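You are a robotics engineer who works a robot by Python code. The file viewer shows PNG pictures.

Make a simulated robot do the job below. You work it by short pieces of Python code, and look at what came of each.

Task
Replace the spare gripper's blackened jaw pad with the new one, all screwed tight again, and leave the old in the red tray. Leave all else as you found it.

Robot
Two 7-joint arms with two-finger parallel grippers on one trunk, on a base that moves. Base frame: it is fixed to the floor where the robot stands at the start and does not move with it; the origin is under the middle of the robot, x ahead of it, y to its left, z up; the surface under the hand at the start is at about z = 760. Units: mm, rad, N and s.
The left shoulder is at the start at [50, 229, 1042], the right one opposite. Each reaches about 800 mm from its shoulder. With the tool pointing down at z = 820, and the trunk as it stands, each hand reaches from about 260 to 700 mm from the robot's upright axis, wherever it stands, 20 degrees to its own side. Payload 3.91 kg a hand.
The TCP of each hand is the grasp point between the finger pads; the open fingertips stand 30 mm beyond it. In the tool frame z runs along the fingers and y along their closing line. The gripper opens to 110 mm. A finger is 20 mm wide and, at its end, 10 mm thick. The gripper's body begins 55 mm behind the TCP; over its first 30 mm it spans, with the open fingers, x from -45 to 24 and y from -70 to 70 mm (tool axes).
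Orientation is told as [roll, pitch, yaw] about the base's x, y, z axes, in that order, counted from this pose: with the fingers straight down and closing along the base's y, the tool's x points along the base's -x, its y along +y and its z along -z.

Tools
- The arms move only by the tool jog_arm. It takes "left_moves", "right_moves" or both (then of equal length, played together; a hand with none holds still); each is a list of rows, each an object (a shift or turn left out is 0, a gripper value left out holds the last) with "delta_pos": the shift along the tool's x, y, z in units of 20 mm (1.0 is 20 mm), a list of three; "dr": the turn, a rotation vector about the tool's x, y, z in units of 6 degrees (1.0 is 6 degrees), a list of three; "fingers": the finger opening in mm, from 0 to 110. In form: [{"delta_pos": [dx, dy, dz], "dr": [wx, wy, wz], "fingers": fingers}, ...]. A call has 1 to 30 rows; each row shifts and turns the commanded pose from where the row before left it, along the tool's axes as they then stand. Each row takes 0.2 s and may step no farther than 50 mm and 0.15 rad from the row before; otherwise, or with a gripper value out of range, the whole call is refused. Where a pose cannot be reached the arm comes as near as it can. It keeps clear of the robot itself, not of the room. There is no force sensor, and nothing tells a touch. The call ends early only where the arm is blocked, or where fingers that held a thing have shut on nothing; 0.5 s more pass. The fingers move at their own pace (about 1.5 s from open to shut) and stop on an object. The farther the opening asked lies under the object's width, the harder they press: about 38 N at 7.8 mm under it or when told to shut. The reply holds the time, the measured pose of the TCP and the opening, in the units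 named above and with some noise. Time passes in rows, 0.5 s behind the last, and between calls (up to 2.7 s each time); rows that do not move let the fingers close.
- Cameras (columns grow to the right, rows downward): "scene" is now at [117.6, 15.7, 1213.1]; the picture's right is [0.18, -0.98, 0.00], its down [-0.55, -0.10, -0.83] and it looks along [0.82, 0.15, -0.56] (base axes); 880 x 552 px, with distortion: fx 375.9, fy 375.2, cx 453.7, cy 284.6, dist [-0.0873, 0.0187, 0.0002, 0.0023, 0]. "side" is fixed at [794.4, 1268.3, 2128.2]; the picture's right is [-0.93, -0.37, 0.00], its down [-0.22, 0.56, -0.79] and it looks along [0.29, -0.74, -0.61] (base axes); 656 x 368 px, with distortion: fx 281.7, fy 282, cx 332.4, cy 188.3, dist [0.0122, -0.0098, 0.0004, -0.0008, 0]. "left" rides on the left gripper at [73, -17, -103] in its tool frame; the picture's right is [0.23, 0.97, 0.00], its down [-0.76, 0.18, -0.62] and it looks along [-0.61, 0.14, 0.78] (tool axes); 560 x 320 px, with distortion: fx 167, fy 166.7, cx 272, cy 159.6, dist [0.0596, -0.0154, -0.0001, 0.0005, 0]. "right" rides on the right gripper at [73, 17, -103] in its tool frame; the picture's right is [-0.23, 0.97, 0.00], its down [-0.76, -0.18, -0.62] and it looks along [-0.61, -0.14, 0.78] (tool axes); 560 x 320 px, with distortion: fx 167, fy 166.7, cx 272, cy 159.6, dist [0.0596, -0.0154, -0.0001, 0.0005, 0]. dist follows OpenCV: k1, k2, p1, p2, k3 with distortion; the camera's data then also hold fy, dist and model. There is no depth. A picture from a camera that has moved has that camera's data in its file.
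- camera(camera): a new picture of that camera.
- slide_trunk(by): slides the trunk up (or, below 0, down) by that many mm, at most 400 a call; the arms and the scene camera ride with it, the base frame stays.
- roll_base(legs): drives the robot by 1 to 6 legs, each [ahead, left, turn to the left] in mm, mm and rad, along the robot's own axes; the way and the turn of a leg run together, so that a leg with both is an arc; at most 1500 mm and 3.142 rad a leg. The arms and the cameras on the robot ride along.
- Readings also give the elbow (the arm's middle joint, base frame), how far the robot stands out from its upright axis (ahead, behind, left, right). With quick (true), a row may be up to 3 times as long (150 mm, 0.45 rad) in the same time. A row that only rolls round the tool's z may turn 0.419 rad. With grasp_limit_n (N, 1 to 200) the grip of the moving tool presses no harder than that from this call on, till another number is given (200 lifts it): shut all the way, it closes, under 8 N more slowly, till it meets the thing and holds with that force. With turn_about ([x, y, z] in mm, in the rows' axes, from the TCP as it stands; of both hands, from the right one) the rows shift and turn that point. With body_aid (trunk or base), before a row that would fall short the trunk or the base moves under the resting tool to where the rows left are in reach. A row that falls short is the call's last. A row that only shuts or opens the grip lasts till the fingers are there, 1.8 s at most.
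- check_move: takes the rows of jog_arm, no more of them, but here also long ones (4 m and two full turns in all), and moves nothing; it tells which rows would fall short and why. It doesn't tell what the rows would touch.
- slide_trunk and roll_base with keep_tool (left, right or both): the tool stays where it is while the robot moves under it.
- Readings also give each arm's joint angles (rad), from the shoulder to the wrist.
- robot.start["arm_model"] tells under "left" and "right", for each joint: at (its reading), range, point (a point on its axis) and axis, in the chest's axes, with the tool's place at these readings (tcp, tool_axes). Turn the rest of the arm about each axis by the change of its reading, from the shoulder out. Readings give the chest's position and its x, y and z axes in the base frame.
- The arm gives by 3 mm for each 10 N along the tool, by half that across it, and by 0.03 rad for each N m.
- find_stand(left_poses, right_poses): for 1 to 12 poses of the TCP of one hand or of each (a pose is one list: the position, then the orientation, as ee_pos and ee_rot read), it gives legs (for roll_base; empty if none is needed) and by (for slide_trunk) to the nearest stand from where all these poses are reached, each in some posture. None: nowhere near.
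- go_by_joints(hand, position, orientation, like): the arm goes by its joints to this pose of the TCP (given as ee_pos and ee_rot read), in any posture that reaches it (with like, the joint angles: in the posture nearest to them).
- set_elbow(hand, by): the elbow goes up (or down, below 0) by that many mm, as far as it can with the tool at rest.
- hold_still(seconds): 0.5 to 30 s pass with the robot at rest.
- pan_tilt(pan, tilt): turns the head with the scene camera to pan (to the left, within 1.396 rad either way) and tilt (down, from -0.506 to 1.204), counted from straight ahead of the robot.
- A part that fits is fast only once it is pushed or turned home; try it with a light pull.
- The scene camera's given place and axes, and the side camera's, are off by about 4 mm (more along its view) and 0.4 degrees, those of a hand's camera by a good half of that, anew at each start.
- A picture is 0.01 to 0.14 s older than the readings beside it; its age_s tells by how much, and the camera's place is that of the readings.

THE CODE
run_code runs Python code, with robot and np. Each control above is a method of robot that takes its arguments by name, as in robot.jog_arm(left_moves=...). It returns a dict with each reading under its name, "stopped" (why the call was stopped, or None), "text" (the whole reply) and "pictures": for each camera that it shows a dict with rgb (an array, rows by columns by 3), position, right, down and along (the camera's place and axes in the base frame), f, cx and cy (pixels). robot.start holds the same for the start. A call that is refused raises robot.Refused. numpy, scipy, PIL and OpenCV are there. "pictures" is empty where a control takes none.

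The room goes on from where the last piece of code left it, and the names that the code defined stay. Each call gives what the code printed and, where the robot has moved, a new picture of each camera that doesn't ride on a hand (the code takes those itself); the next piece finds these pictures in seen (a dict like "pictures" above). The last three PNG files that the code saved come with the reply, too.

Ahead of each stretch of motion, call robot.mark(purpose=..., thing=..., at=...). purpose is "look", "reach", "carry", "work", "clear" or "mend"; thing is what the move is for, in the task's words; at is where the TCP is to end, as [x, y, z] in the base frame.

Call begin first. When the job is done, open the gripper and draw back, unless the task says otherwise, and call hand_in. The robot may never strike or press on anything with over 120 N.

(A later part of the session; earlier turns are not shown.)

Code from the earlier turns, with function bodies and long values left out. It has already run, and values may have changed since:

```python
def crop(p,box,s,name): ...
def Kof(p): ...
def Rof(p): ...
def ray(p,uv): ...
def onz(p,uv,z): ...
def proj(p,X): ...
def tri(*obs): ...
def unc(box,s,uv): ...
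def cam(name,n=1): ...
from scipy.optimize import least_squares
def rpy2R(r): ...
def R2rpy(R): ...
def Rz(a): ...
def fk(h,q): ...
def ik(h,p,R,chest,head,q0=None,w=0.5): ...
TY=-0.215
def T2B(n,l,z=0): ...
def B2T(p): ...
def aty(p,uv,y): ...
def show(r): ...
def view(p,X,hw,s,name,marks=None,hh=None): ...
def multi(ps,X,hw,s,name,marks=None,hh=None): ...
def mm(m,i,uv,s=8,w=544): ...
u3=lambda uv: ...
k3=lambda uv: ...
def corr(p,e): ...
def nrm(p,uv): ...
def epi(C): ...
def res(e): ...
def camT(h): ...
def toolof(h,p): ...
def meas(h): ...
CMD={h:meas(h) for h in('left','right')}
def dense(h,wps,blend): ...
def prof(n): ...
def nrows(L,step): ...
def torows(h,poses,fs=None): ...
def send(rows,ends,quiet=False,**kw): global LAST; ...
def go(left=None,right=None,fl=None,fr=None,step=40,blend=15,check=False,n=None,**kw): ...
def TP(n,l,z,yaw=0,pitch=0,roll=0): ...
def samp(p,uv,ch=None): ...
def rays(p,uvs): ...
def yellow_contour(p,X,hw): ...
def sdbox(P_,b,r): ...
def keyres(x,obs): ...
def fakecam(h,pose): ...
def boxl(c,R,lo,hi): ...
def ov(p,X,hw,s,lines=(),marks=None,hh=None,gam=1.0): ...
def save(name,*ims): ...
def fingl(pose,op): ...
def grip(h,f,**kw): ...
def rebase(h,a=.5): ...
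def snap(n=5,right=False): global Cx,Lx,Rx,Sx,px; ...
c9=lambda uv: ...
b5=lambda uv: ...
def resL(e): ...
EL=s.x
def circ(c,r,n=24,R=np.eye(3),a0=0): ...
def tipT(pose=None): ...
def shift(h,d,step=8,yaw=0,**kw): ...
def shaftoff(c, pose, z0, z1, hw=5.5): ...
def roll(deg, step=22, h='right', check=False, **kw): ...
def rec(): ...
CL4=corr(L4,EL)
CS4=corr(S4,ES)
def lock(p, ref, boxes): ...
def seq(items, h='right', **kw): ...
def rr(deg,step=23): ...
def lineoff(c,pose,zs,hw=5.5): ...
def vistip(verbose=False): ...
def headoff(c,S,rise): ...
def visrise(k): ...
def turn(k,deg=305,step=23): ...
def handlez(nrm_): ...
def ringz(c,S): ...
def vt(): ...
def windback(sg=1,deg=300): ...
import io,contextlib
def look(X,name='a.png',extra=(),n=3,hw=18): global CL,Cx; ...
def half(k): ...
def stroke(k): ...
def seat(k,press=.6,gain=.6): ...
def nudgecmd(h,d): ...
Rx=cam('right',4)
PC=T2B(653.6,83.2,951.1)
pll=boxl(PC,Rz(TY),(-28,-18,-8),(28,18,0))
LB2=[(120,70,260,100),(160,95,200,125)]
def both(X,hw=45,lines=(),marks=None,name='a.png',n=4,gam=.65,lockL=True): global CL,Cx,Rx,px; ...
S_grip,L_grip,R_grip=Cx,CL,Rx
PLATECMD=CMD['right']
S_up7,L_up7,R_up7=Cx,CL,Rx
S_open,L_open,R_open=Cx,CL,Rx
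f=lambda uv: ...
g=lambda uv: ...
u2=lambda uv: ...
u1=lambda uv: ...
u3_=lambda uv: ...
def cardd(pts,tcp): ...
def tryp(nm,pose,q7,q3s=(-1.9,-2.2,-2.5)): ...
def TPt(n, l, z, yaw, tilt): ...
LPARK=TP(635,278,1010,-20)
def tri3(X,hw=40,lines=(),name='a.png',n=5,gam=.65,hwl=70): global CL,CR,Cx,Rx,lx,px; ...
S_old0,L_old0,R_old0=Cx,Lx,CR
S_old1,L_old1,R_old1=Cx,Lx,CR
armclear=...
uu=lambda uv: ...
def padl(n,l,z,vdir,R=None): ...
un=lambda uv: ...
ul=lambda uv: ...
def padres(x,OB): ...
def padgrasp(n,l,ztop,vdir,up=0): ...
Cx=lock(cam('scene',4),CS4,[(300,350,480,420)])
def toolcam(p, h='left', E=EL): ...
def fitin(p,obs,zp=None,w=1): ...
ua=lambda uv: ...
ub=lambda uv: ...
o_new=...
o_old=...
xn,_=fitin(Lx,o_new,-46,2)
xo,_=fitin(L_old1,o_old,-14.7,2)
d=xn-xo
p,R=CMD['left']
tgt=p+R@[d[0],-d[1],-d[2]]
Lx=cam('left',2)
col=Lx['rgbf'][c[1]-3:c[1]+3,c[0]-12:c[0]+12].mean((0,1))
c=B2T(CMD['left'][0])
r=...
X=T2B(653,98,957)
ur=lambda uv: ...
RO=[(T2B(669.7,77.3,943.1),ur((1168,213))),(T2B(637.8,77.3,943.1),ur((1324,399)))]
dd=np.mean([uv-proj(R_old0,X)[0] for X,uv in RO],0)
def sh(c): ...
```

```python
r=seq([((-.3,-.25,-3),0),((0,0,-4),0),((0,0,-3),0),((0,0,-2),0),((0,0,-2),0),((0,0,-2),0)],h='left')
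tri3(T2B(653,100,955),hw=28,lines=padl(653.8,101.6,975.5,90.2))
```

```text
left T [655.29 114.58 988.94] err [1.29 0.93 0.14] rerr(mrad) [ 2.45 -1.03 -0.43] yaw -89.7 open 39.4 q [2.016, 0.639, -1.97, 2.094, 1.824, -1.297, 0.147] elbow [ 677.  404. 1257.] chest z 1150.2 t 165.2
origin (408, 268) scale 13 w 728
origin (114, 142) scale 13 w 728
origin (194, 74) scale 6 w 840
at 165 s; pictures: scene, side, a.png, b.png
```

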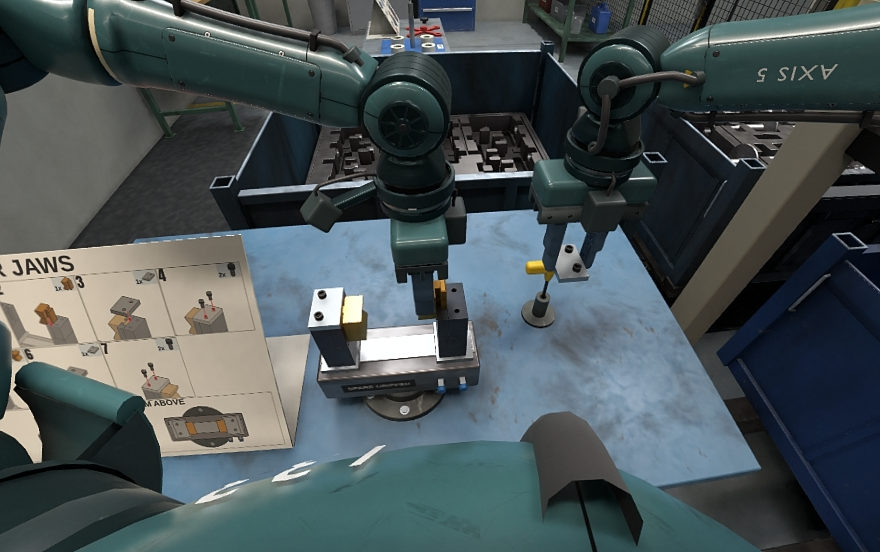

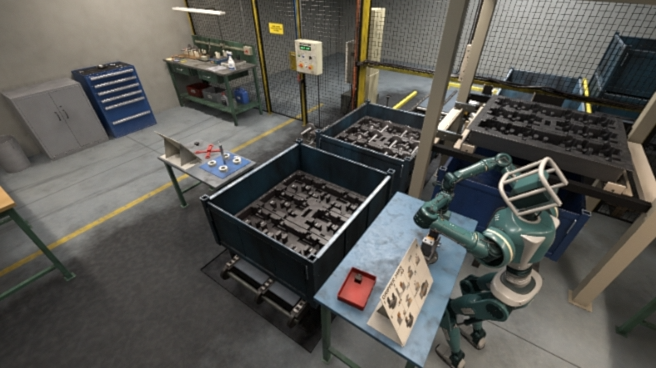

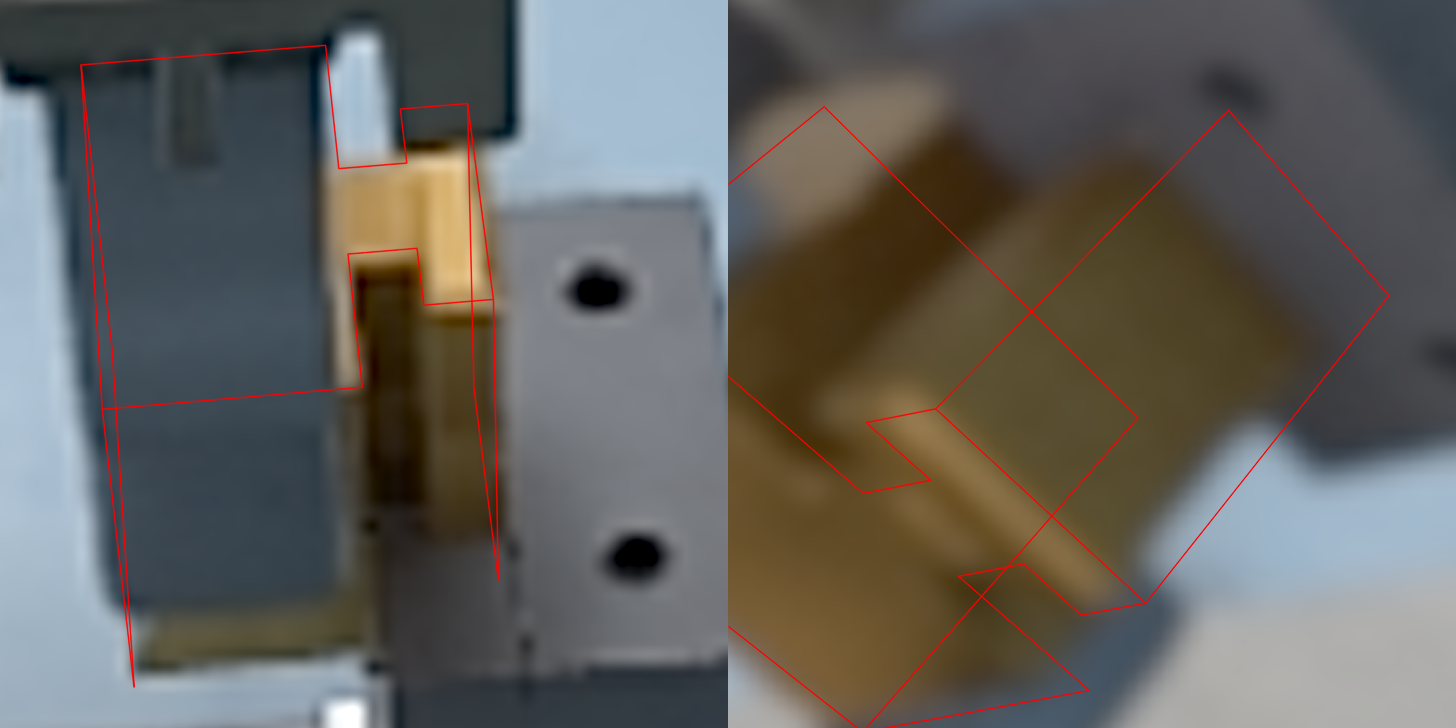

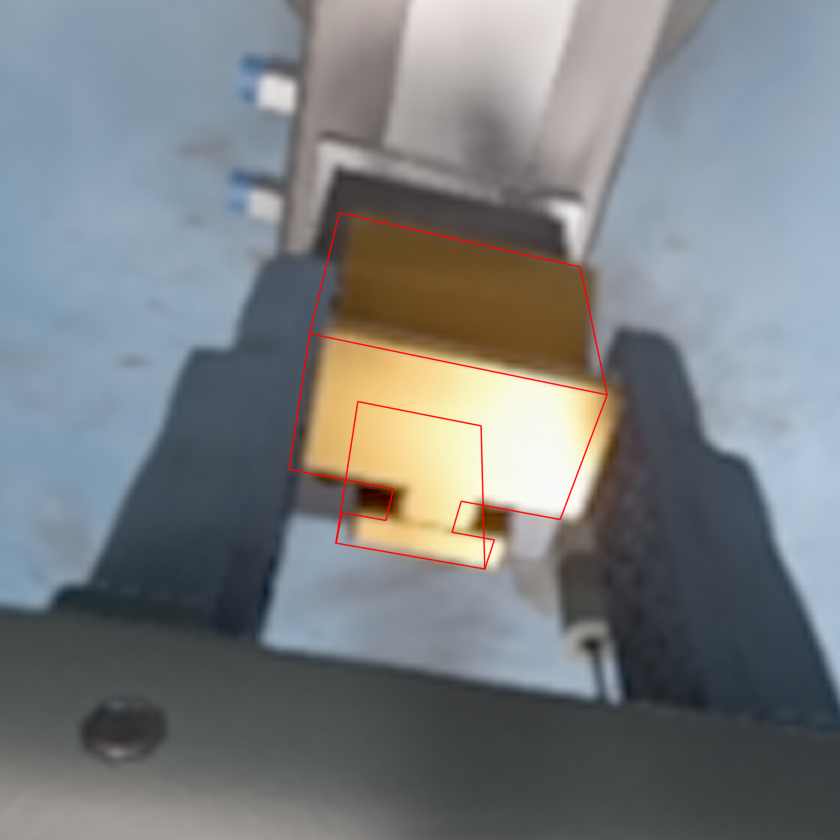

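```python
r=seq([((0,0,-3),0),((0,0,-5),0),((0,0,-6),0),((0,0,-6),0),((0,0,-5),0),((0,0,-4),0),((0,0,-3),0),((0,0,-2),0),((0,0,-1.5),0)],h='left')
tri3(T2B(653,100,945),hw=28,lines=padl(653.8,101.6,943.1,90.2))
save('b.png',ov(toolcam(L_old0),[0,0,-20],55,7,gam=.7),ov(toolcam(Lx),[0,0,-20],55,7,gam=.7))
```

```text
left T [655.15 113.33 956.18] err [ 1.15 -0.32  2.88] rerr(mrad) [ 0.43 -0.83  1.72] yaw -89.6 open 39.4 q [1.965, 0.621, -2.028, 2.1, 1.745, -1.229, 0.173] elbow [ 683.  399. 1246.] chest z 1151.9 t 167.2
origin (408, 273) scale 13 w 728
origin (119, 136) scale 13 w 728
origin (194, 88) scale 6 w 840
origin (215, 85) scale 7 w 770
origin (215, 85) scale 7 w 770
at 167 s; pictures: scene, side, a.png, b.png
```

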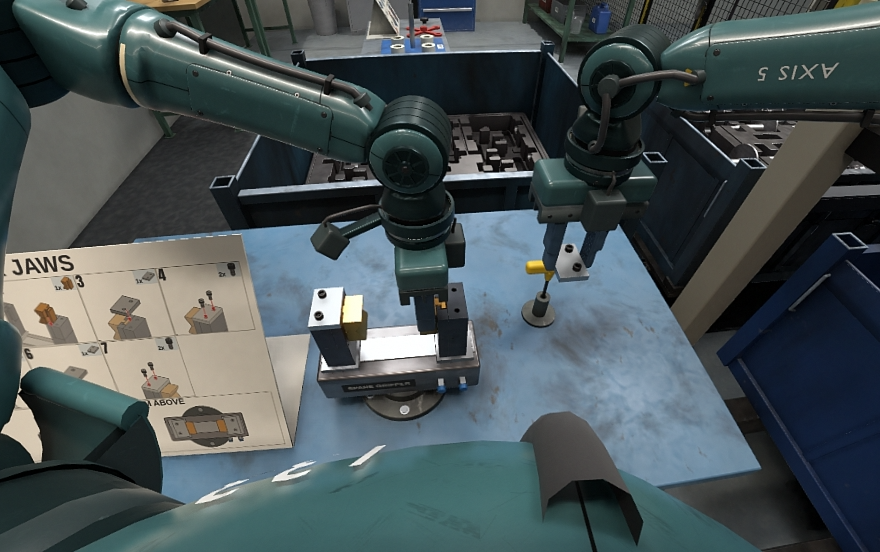

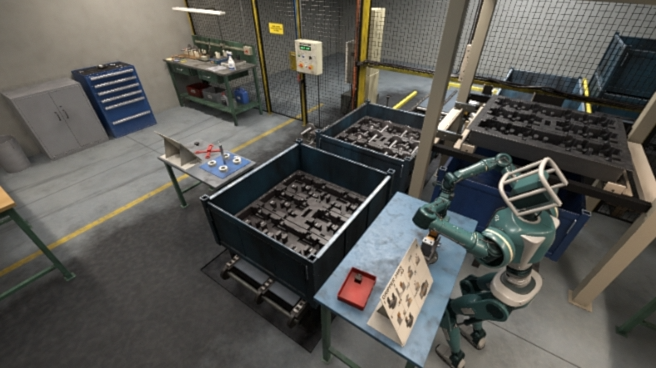

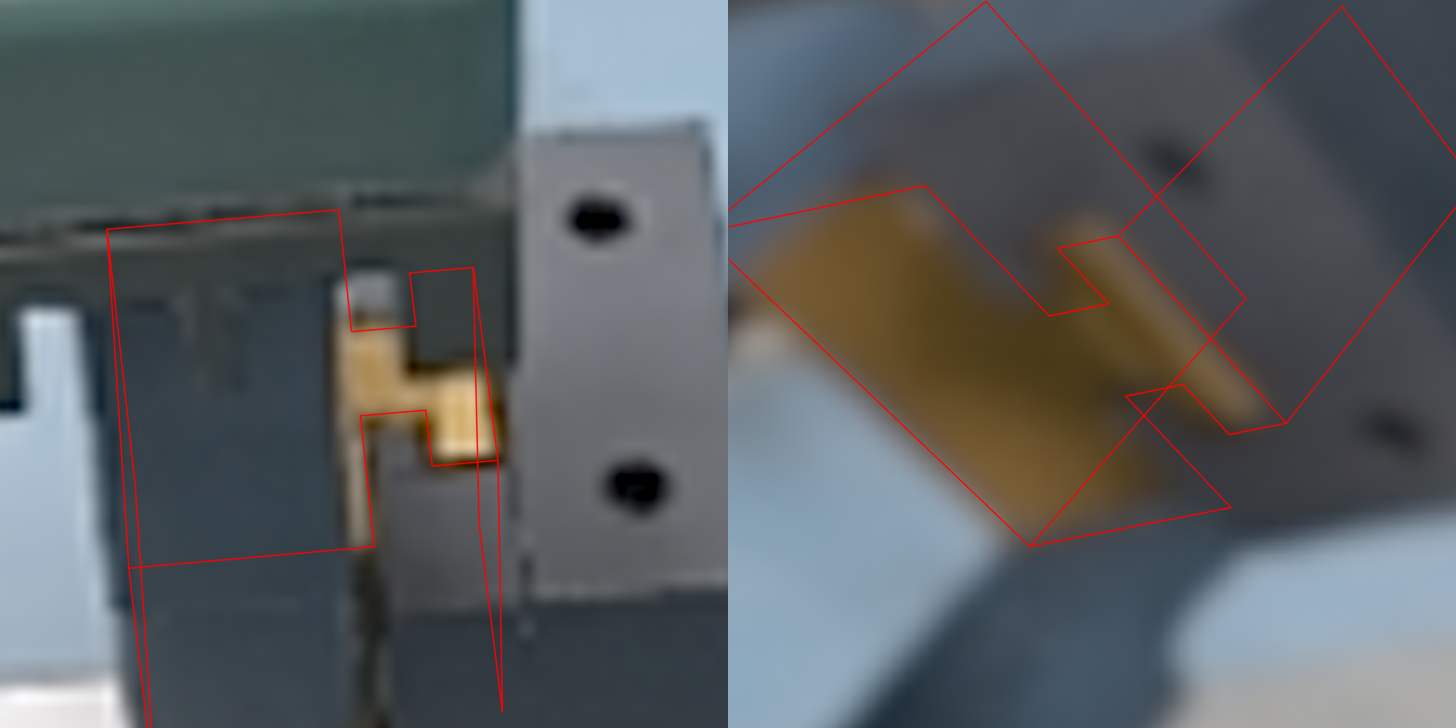

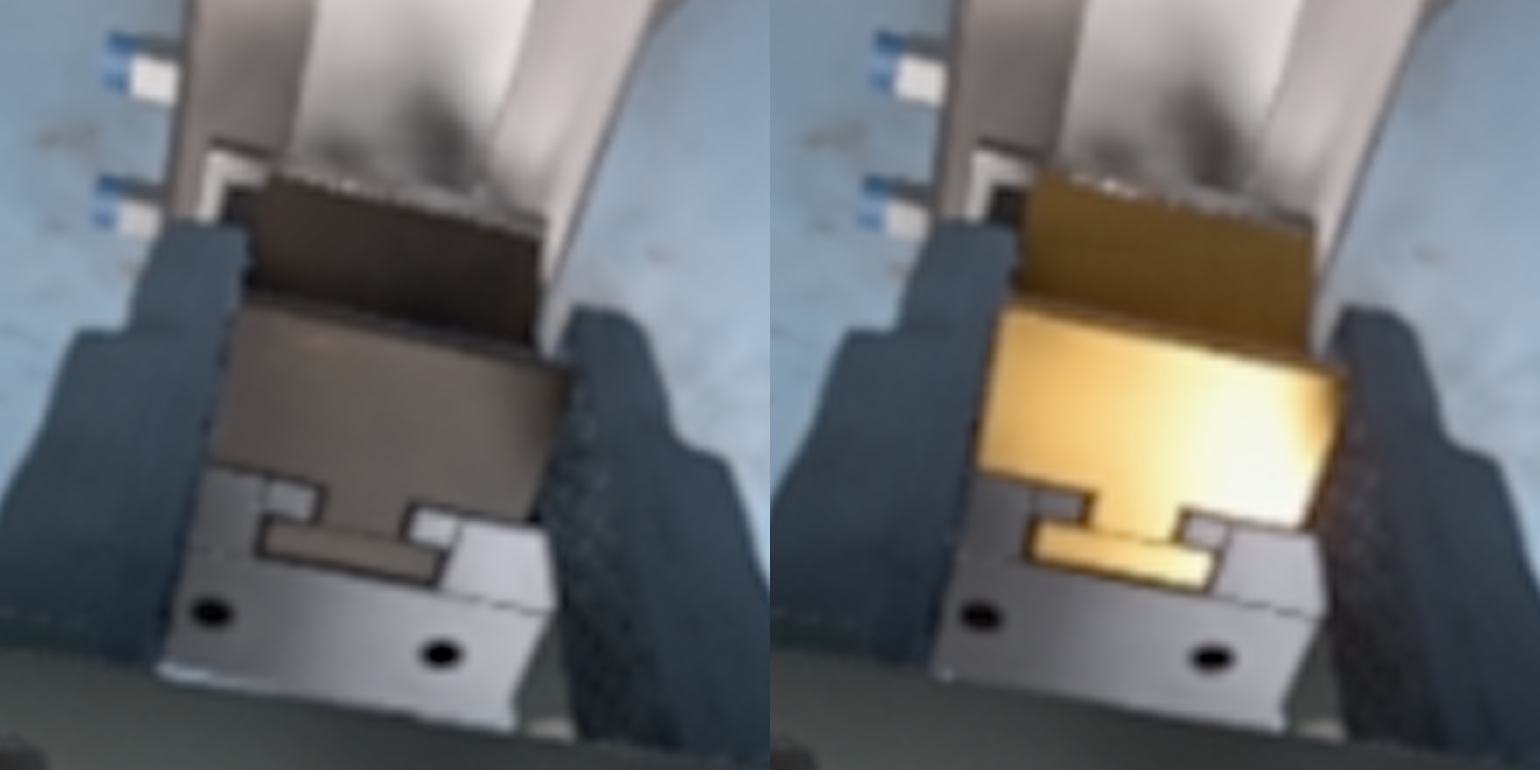

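```python
robot.mark(purpose='clear',thing='new jaw pad',at=[float(x) for x in LPARK[0]])
r=grip('left',64,quiet=True)
r=go(left=[TP(654,114.5,1003,-89.7),TP(650,145,1015,-78),(LPARK[0]+T2B(-.8,-1.2,-.6),LPARK[1])],step=42,blend=10)
snap(6,right=True);CL=lock(Lx,CL4,LB2);Cx=lock(Sx,CS4,[(300,350,480,420)])
print(CL['cx']-CL4['cx'],CL['cy']-CL4['cy'])
X=PC+[0,0,-8]+T2B(0,10,0);HO=[T2B(669.6,77.3,943.1),T2B(637.7,77.3,943.1)]
save('a.png',ov(L_open,X,48,8,padl(653.8,101.6,943.1,90.2)[:12],HO,gam=.65),ov(CL,X,48,8,padl(653.8,101.6,943.1,90.2)[:12],HO,gam=.65))
save('b.png',ov(S_open,X,38,10,gam=.65),ov(Cx,X,38,10,gam=.65))
save('c.png',ov(toolcam(R_up7,'right',np.zeros(6)),[0,0,-24],50,7,gam=.7),ov(toolcam(Rx,'right',np.zeros(6)),[0,0,-24],50,7,gam=.7))
L_newopen,S_newopen=CL,Cx
```

```text
left T [ 634.44  278.68 1008.28] err [ 0.24  1.88 -1.12] rerr(mrad) [ 2.26 -2.72 -0.93] yaw -20.1 open 64.9 q [2.297, 1.281, -2.147, 2.426, 1.789, -1.511, 1.094] elbow [ 575.  574. 1214.] chest z 1151.5 t 171.1
-1.5818727741921066 -1.5570371845274735
origin (70, 101) scale 8 w 768
origin (69, 99) scale 8 w 768
origin (404, 263) scale 10 w 760
origin (404, 263) scale 10 w 760
origin (222, 86) scale 7 w 700
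origin (222, 86) scale 7 w 700
at 171 s; pictures: scene, side, a.png, b.png, c.png
```

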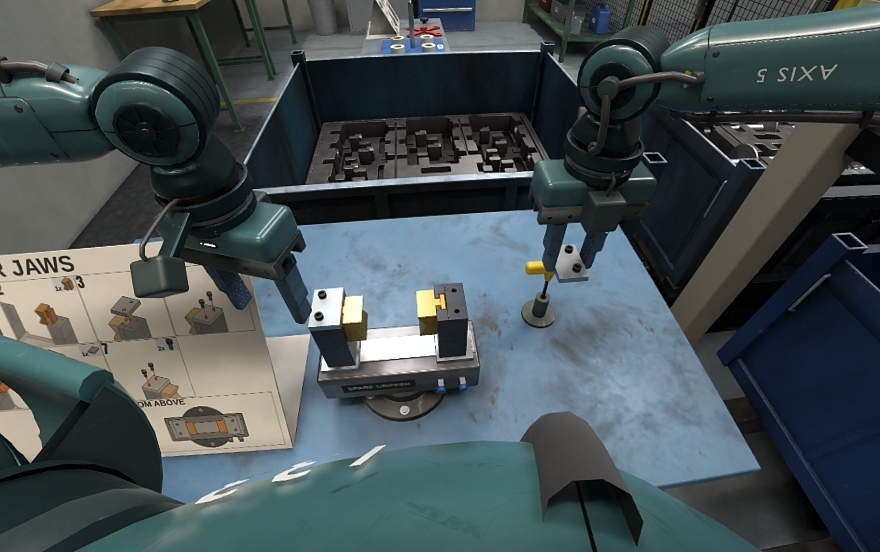

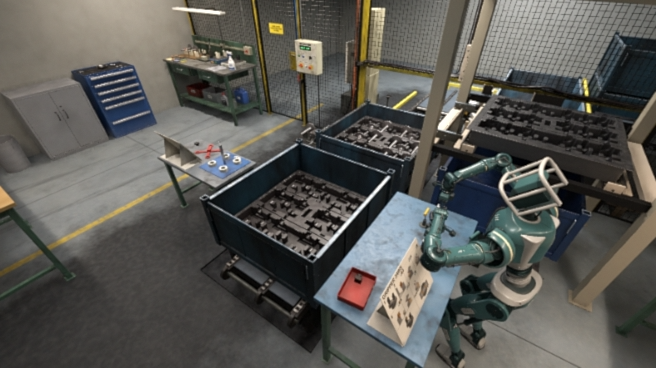

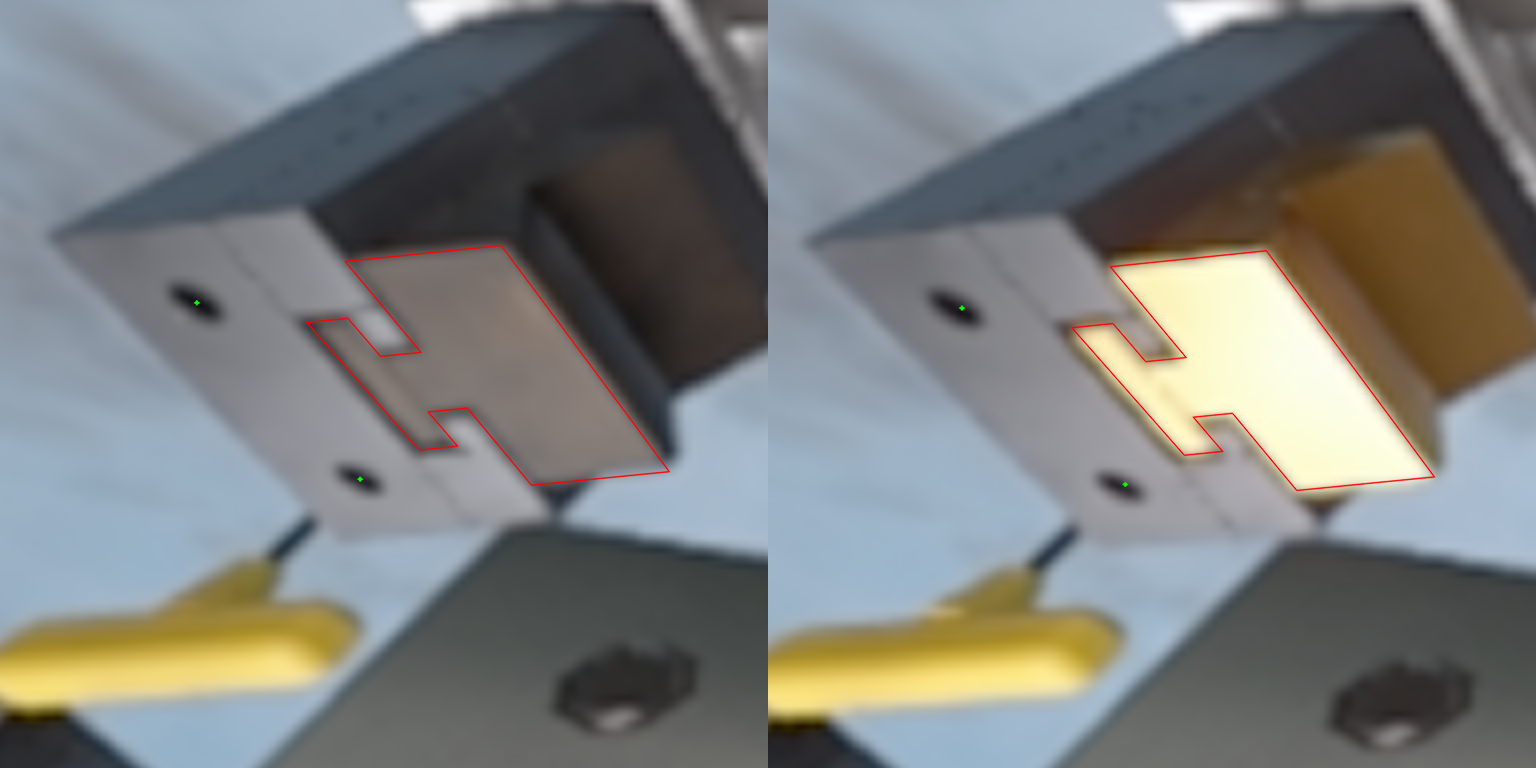

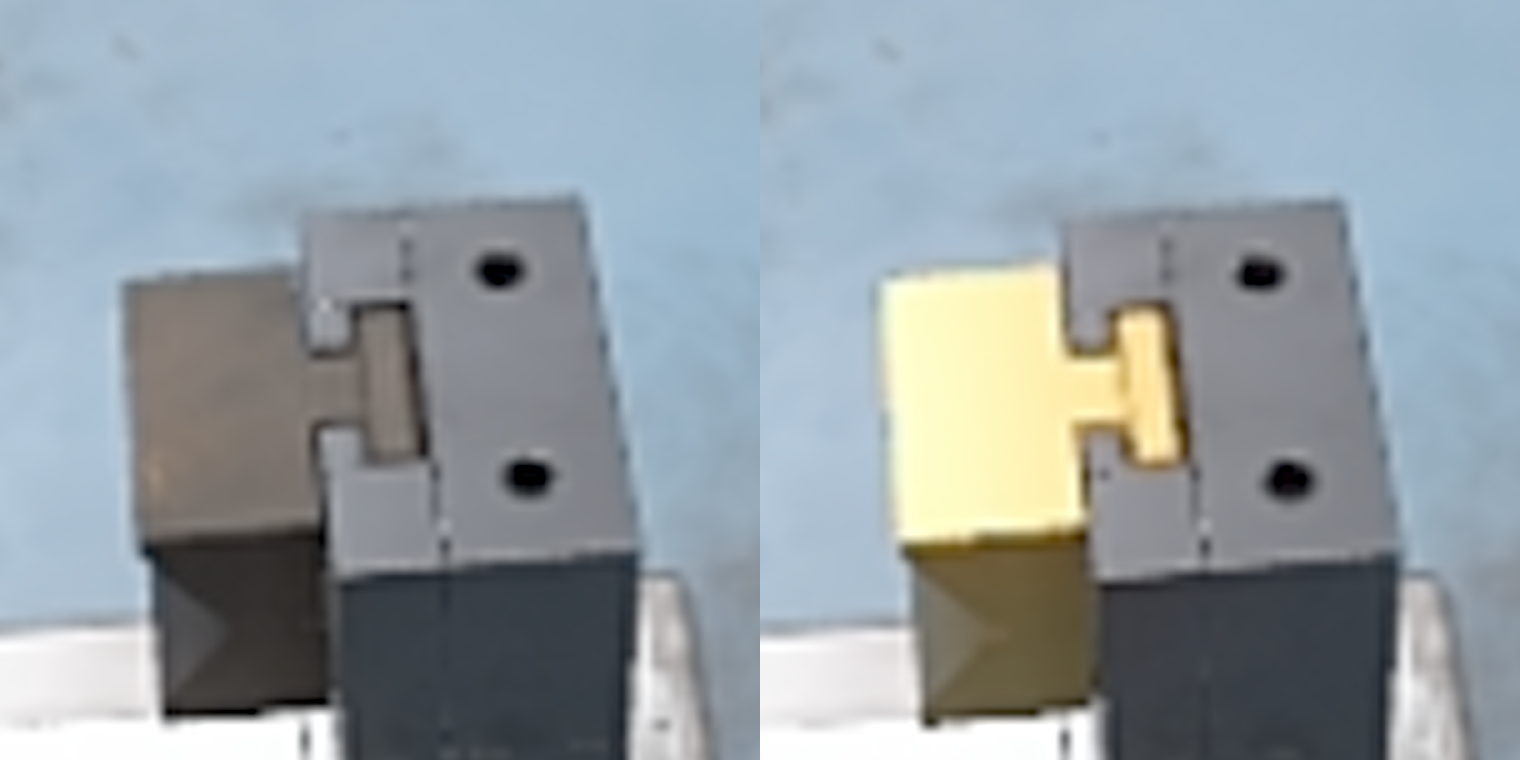

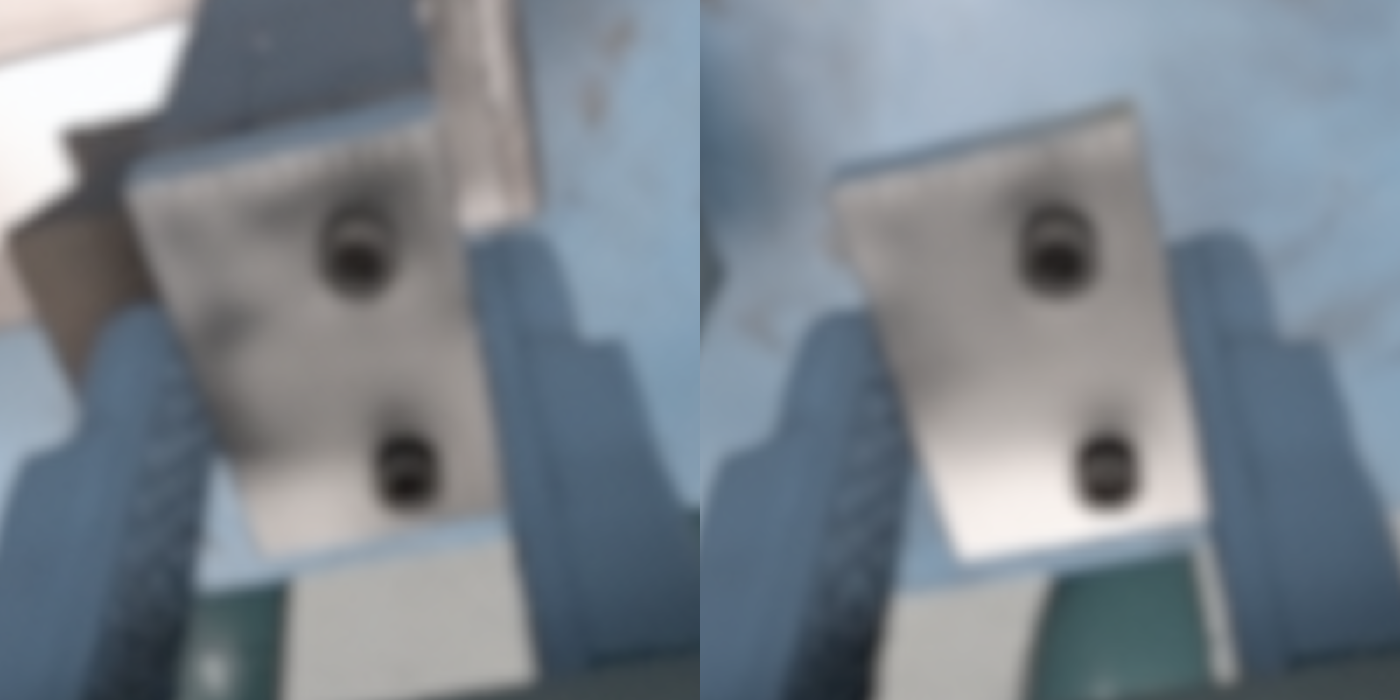

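```python
CLN=lock(Lx,L_open,[(85,131,103,147),(108,156,121,166),(72,120,105,134)]);print(CLN['cx']-CL4['cx'],CLN['cy']-CL4['cy'])
CSN=lock(Sx,S_open,[(448,280,470,322)]);print(CSN['cx']-CS4['cx'],CSN['cy']-CS4['cy'],Cx['cx']-CS4['cx'],Cx['cy']-CS4['cy'])
robot.mark(purpose='carry',thing='cap plate with its screws back onto the jaw',at=[float(x) for x in PLATECMD[0]])
r=go(right=[TP(653.6,83,1000,-179.7),TP(653.6,83,981.3,-179.7)],step=22,blend=8)
LB3=[(100,70,260,112),(160,95,200,125)];SB3=[(436,325,485,398),(300,350,420,420)]
def both(n=5):
    global Cx,CL
    snap(n,right=True);CL=lock(Lx,CLN,LB3);Cx=lock(Sx,CSN,SB3)
both()
pl7=boxl(PC+[0,0,7],Rz(TY),(-28,-18,-8),(28,18,0))
def cmp3(Sa,La,Ra,ln):
    with contextlib.redirect_stdout(io.StringIO()):
        save('a.png',ov(Sa,PC,30,13,ln,gam=.65),ov(Cx,PC,30,13,ln,gam=.65))
        save('b.png',ov(La,PC,42,9,ln,gam=.65),ov(CL,PC,42,9,ln,gam=.65))
        if Ra is not None: save('c.png',ov(toolcam(Ra,'right',np.zeros(6)),[0,0,-44],64,6,gam=.7),ov(toolcam(Rx,'right',np.zeros(6)),[0,0,-44],64,6,gam=.7))
cmp3(S_up7,L_up7,R_up7,pl7)
def reldisp(Sa,La,sb,lb,X):
    a=lock(Cx,Sa,sb);b=lock(CL,La,lb);d=np.array([a['cx']-Cx['cx'],a['cy']-Cx['cy'],b['cx']-CL['cx'],b['cy']-CL['cy']])
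    J=np.array([np.r_[proj(Cx,X+T2B(*e))[0]-proj(Cx,X)[0],proj(CL,X+T2B(*e))[0]-proj(CL,X)[0]] for e in np.eye(3)]).T
    x=np.linalg.lstsq(J,d,rcond=None)[0];return x,J@x-d
print(reldisp(S_up7,L_up7,[(433,272,470,315)],[(58,132,100,152)],PC))
```

```text
-2.4130966397314637 -1.474019133439839
0.11676599355462258 0.48546164793725666 0.08978987809183536 0.3746466929223402
right T [654.22  83.02 982.84] err [0.62 0.02 1.54] rerr(mrad) [-1.78  0.93 -6.86] yaw 179.9 open 35.0 q [1.988, -0.068, -1.939, 1.562, -1.121, 1.213, 1.112] elbow [ 515. -161. 1272.] chest z 1151.9 t 173.6
(array([-0.75, -0.51,  0.99]), array([-0.  ,  0.04, -0.  ,  0.04]))
at 174 s; pictures: scene, side, a.png, b.png, c.png
```

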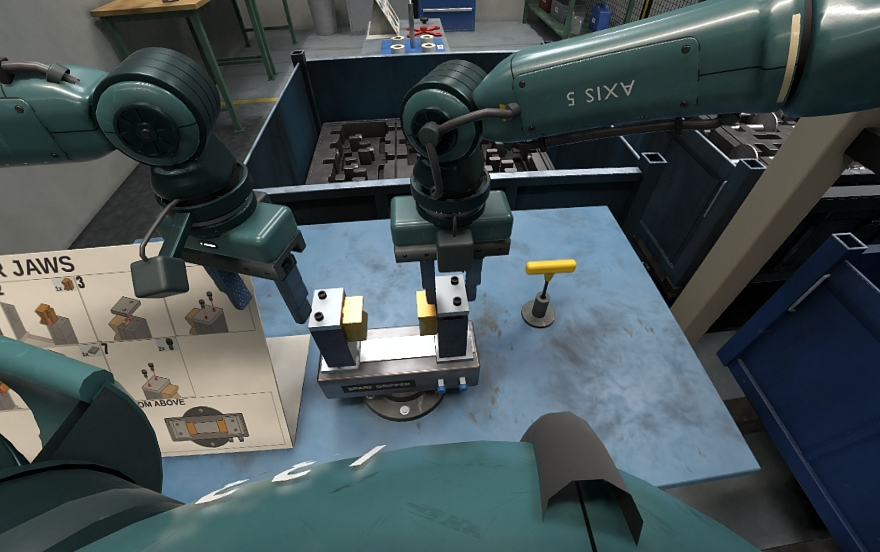

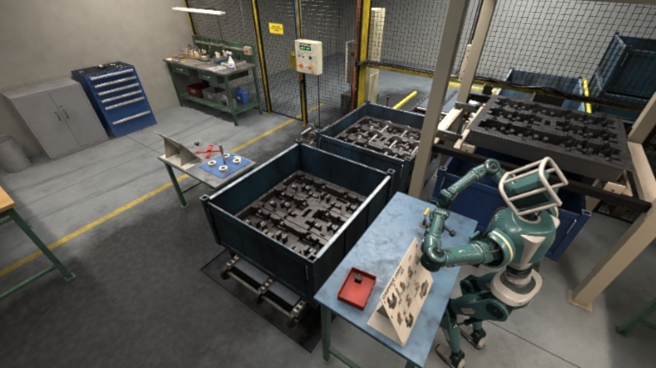

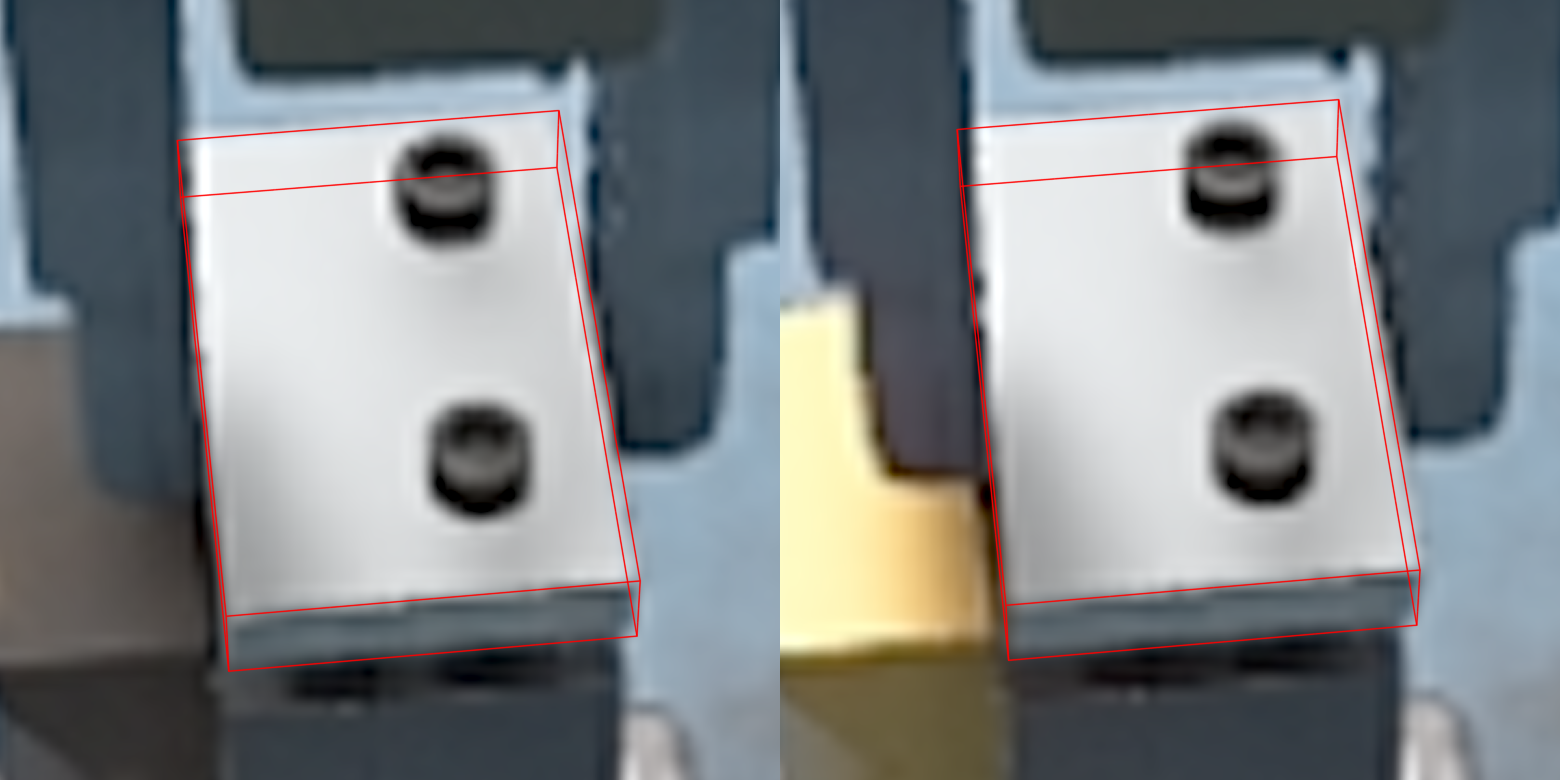

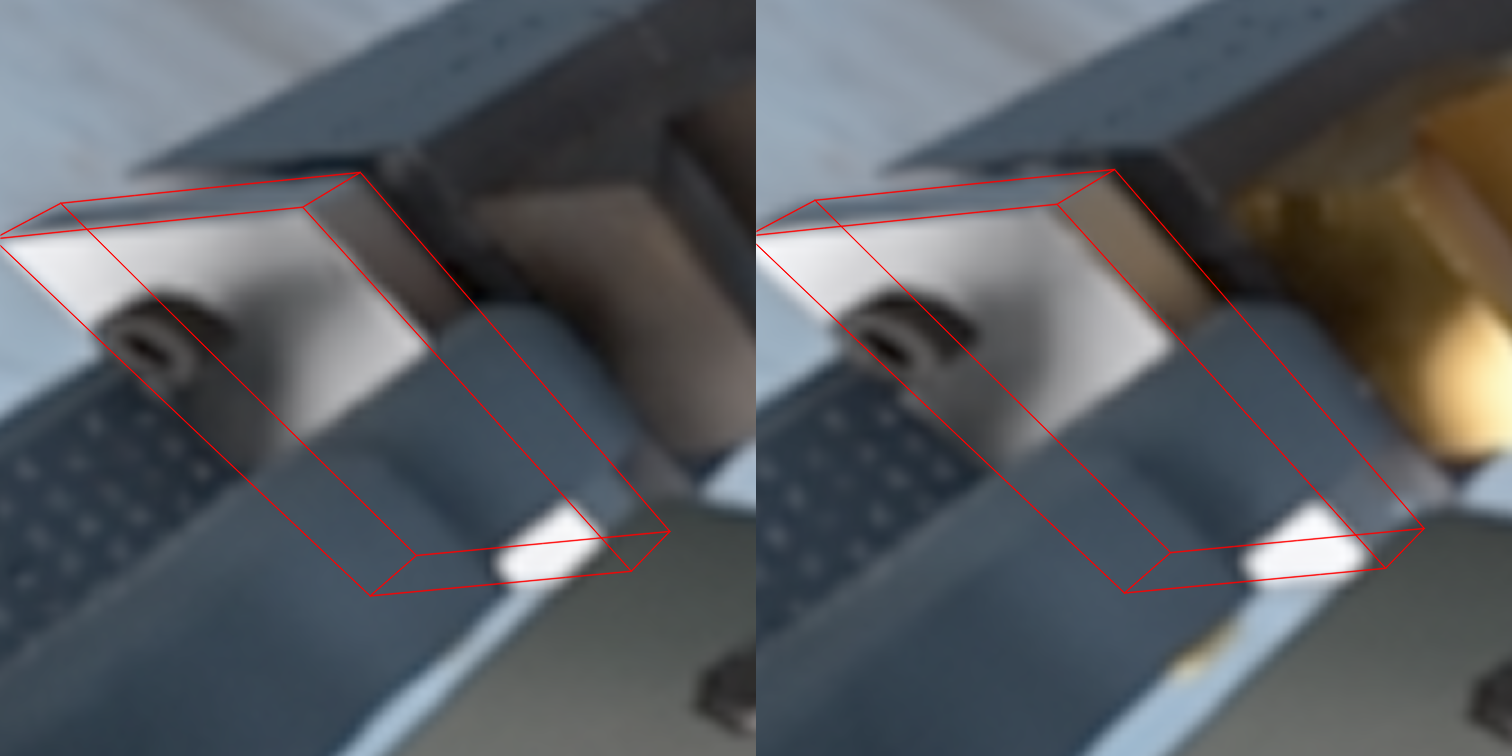

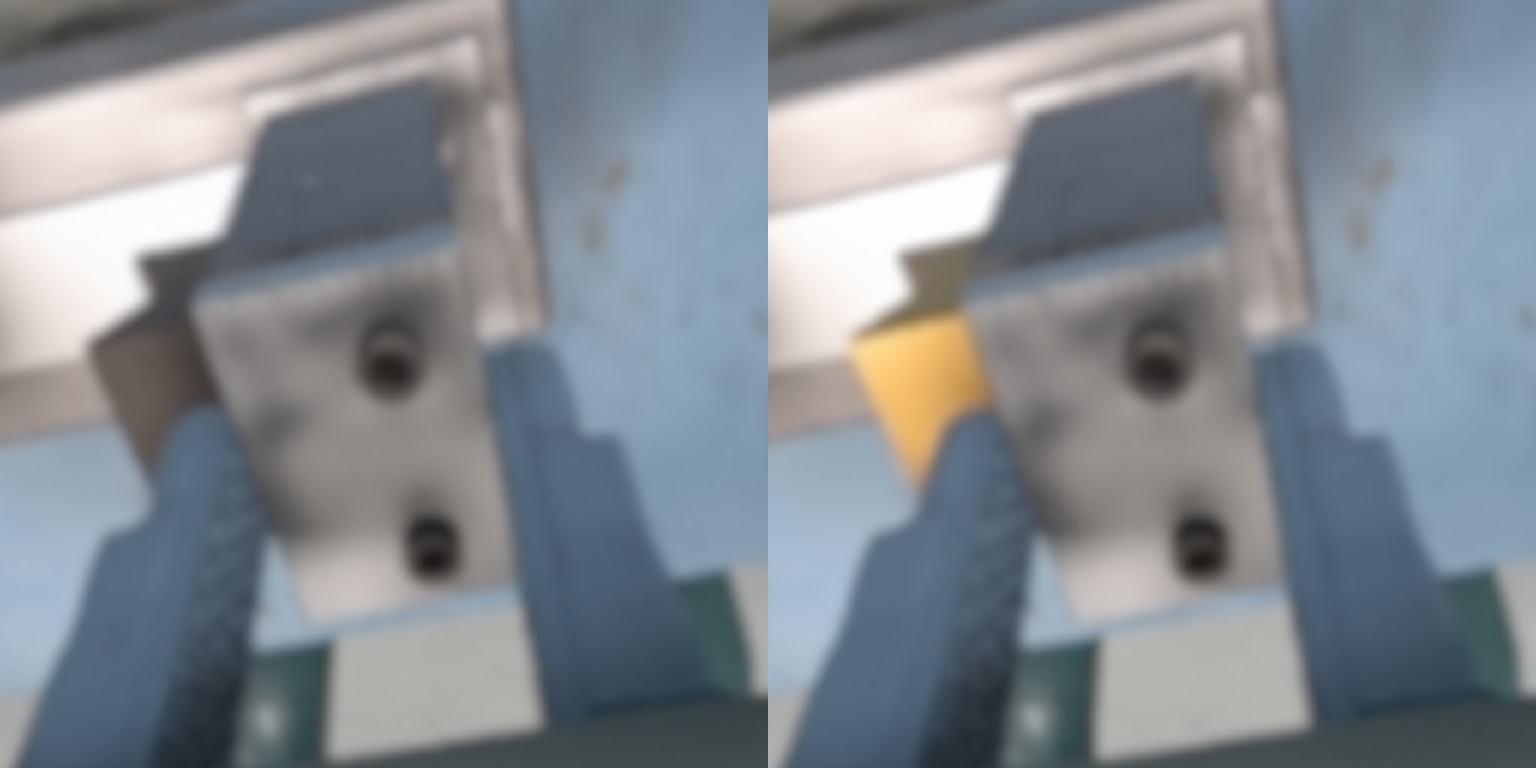

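```python
r=seq([((.7,.5,-1.5),0),((0,0,-2.5),0),((0,0,-2),0),((0,0,-1),0)])
both()
print(reldisp(S_grip,L_grip,[(433,304,450,318),(450,311,472,318),(432,276,448,284)],[(66,128,80,140),(80,128,108,137)],PC))
cmp3(S_grip,L_grip,R_grip,pll)
```

```text
right T [654.87  84.37 975.28] err [0.57 0.87 0.98] rerr(mrad) [-1.84  1.55 -6.41] yaw 179.9 open 35.0 q [1.974, -0.077, -1.95, 1.555, -1.129, 1.203, 1.114] elbow [ 515. -159. 1269.] chest z 1151.9 t 174.7
(array([0.61, 0.19, 0.25]), array([-0.01,  0.12, -0.01,  0.12]))
at 175 s; pictures: scene, side, a.png, b.png, c.png
```

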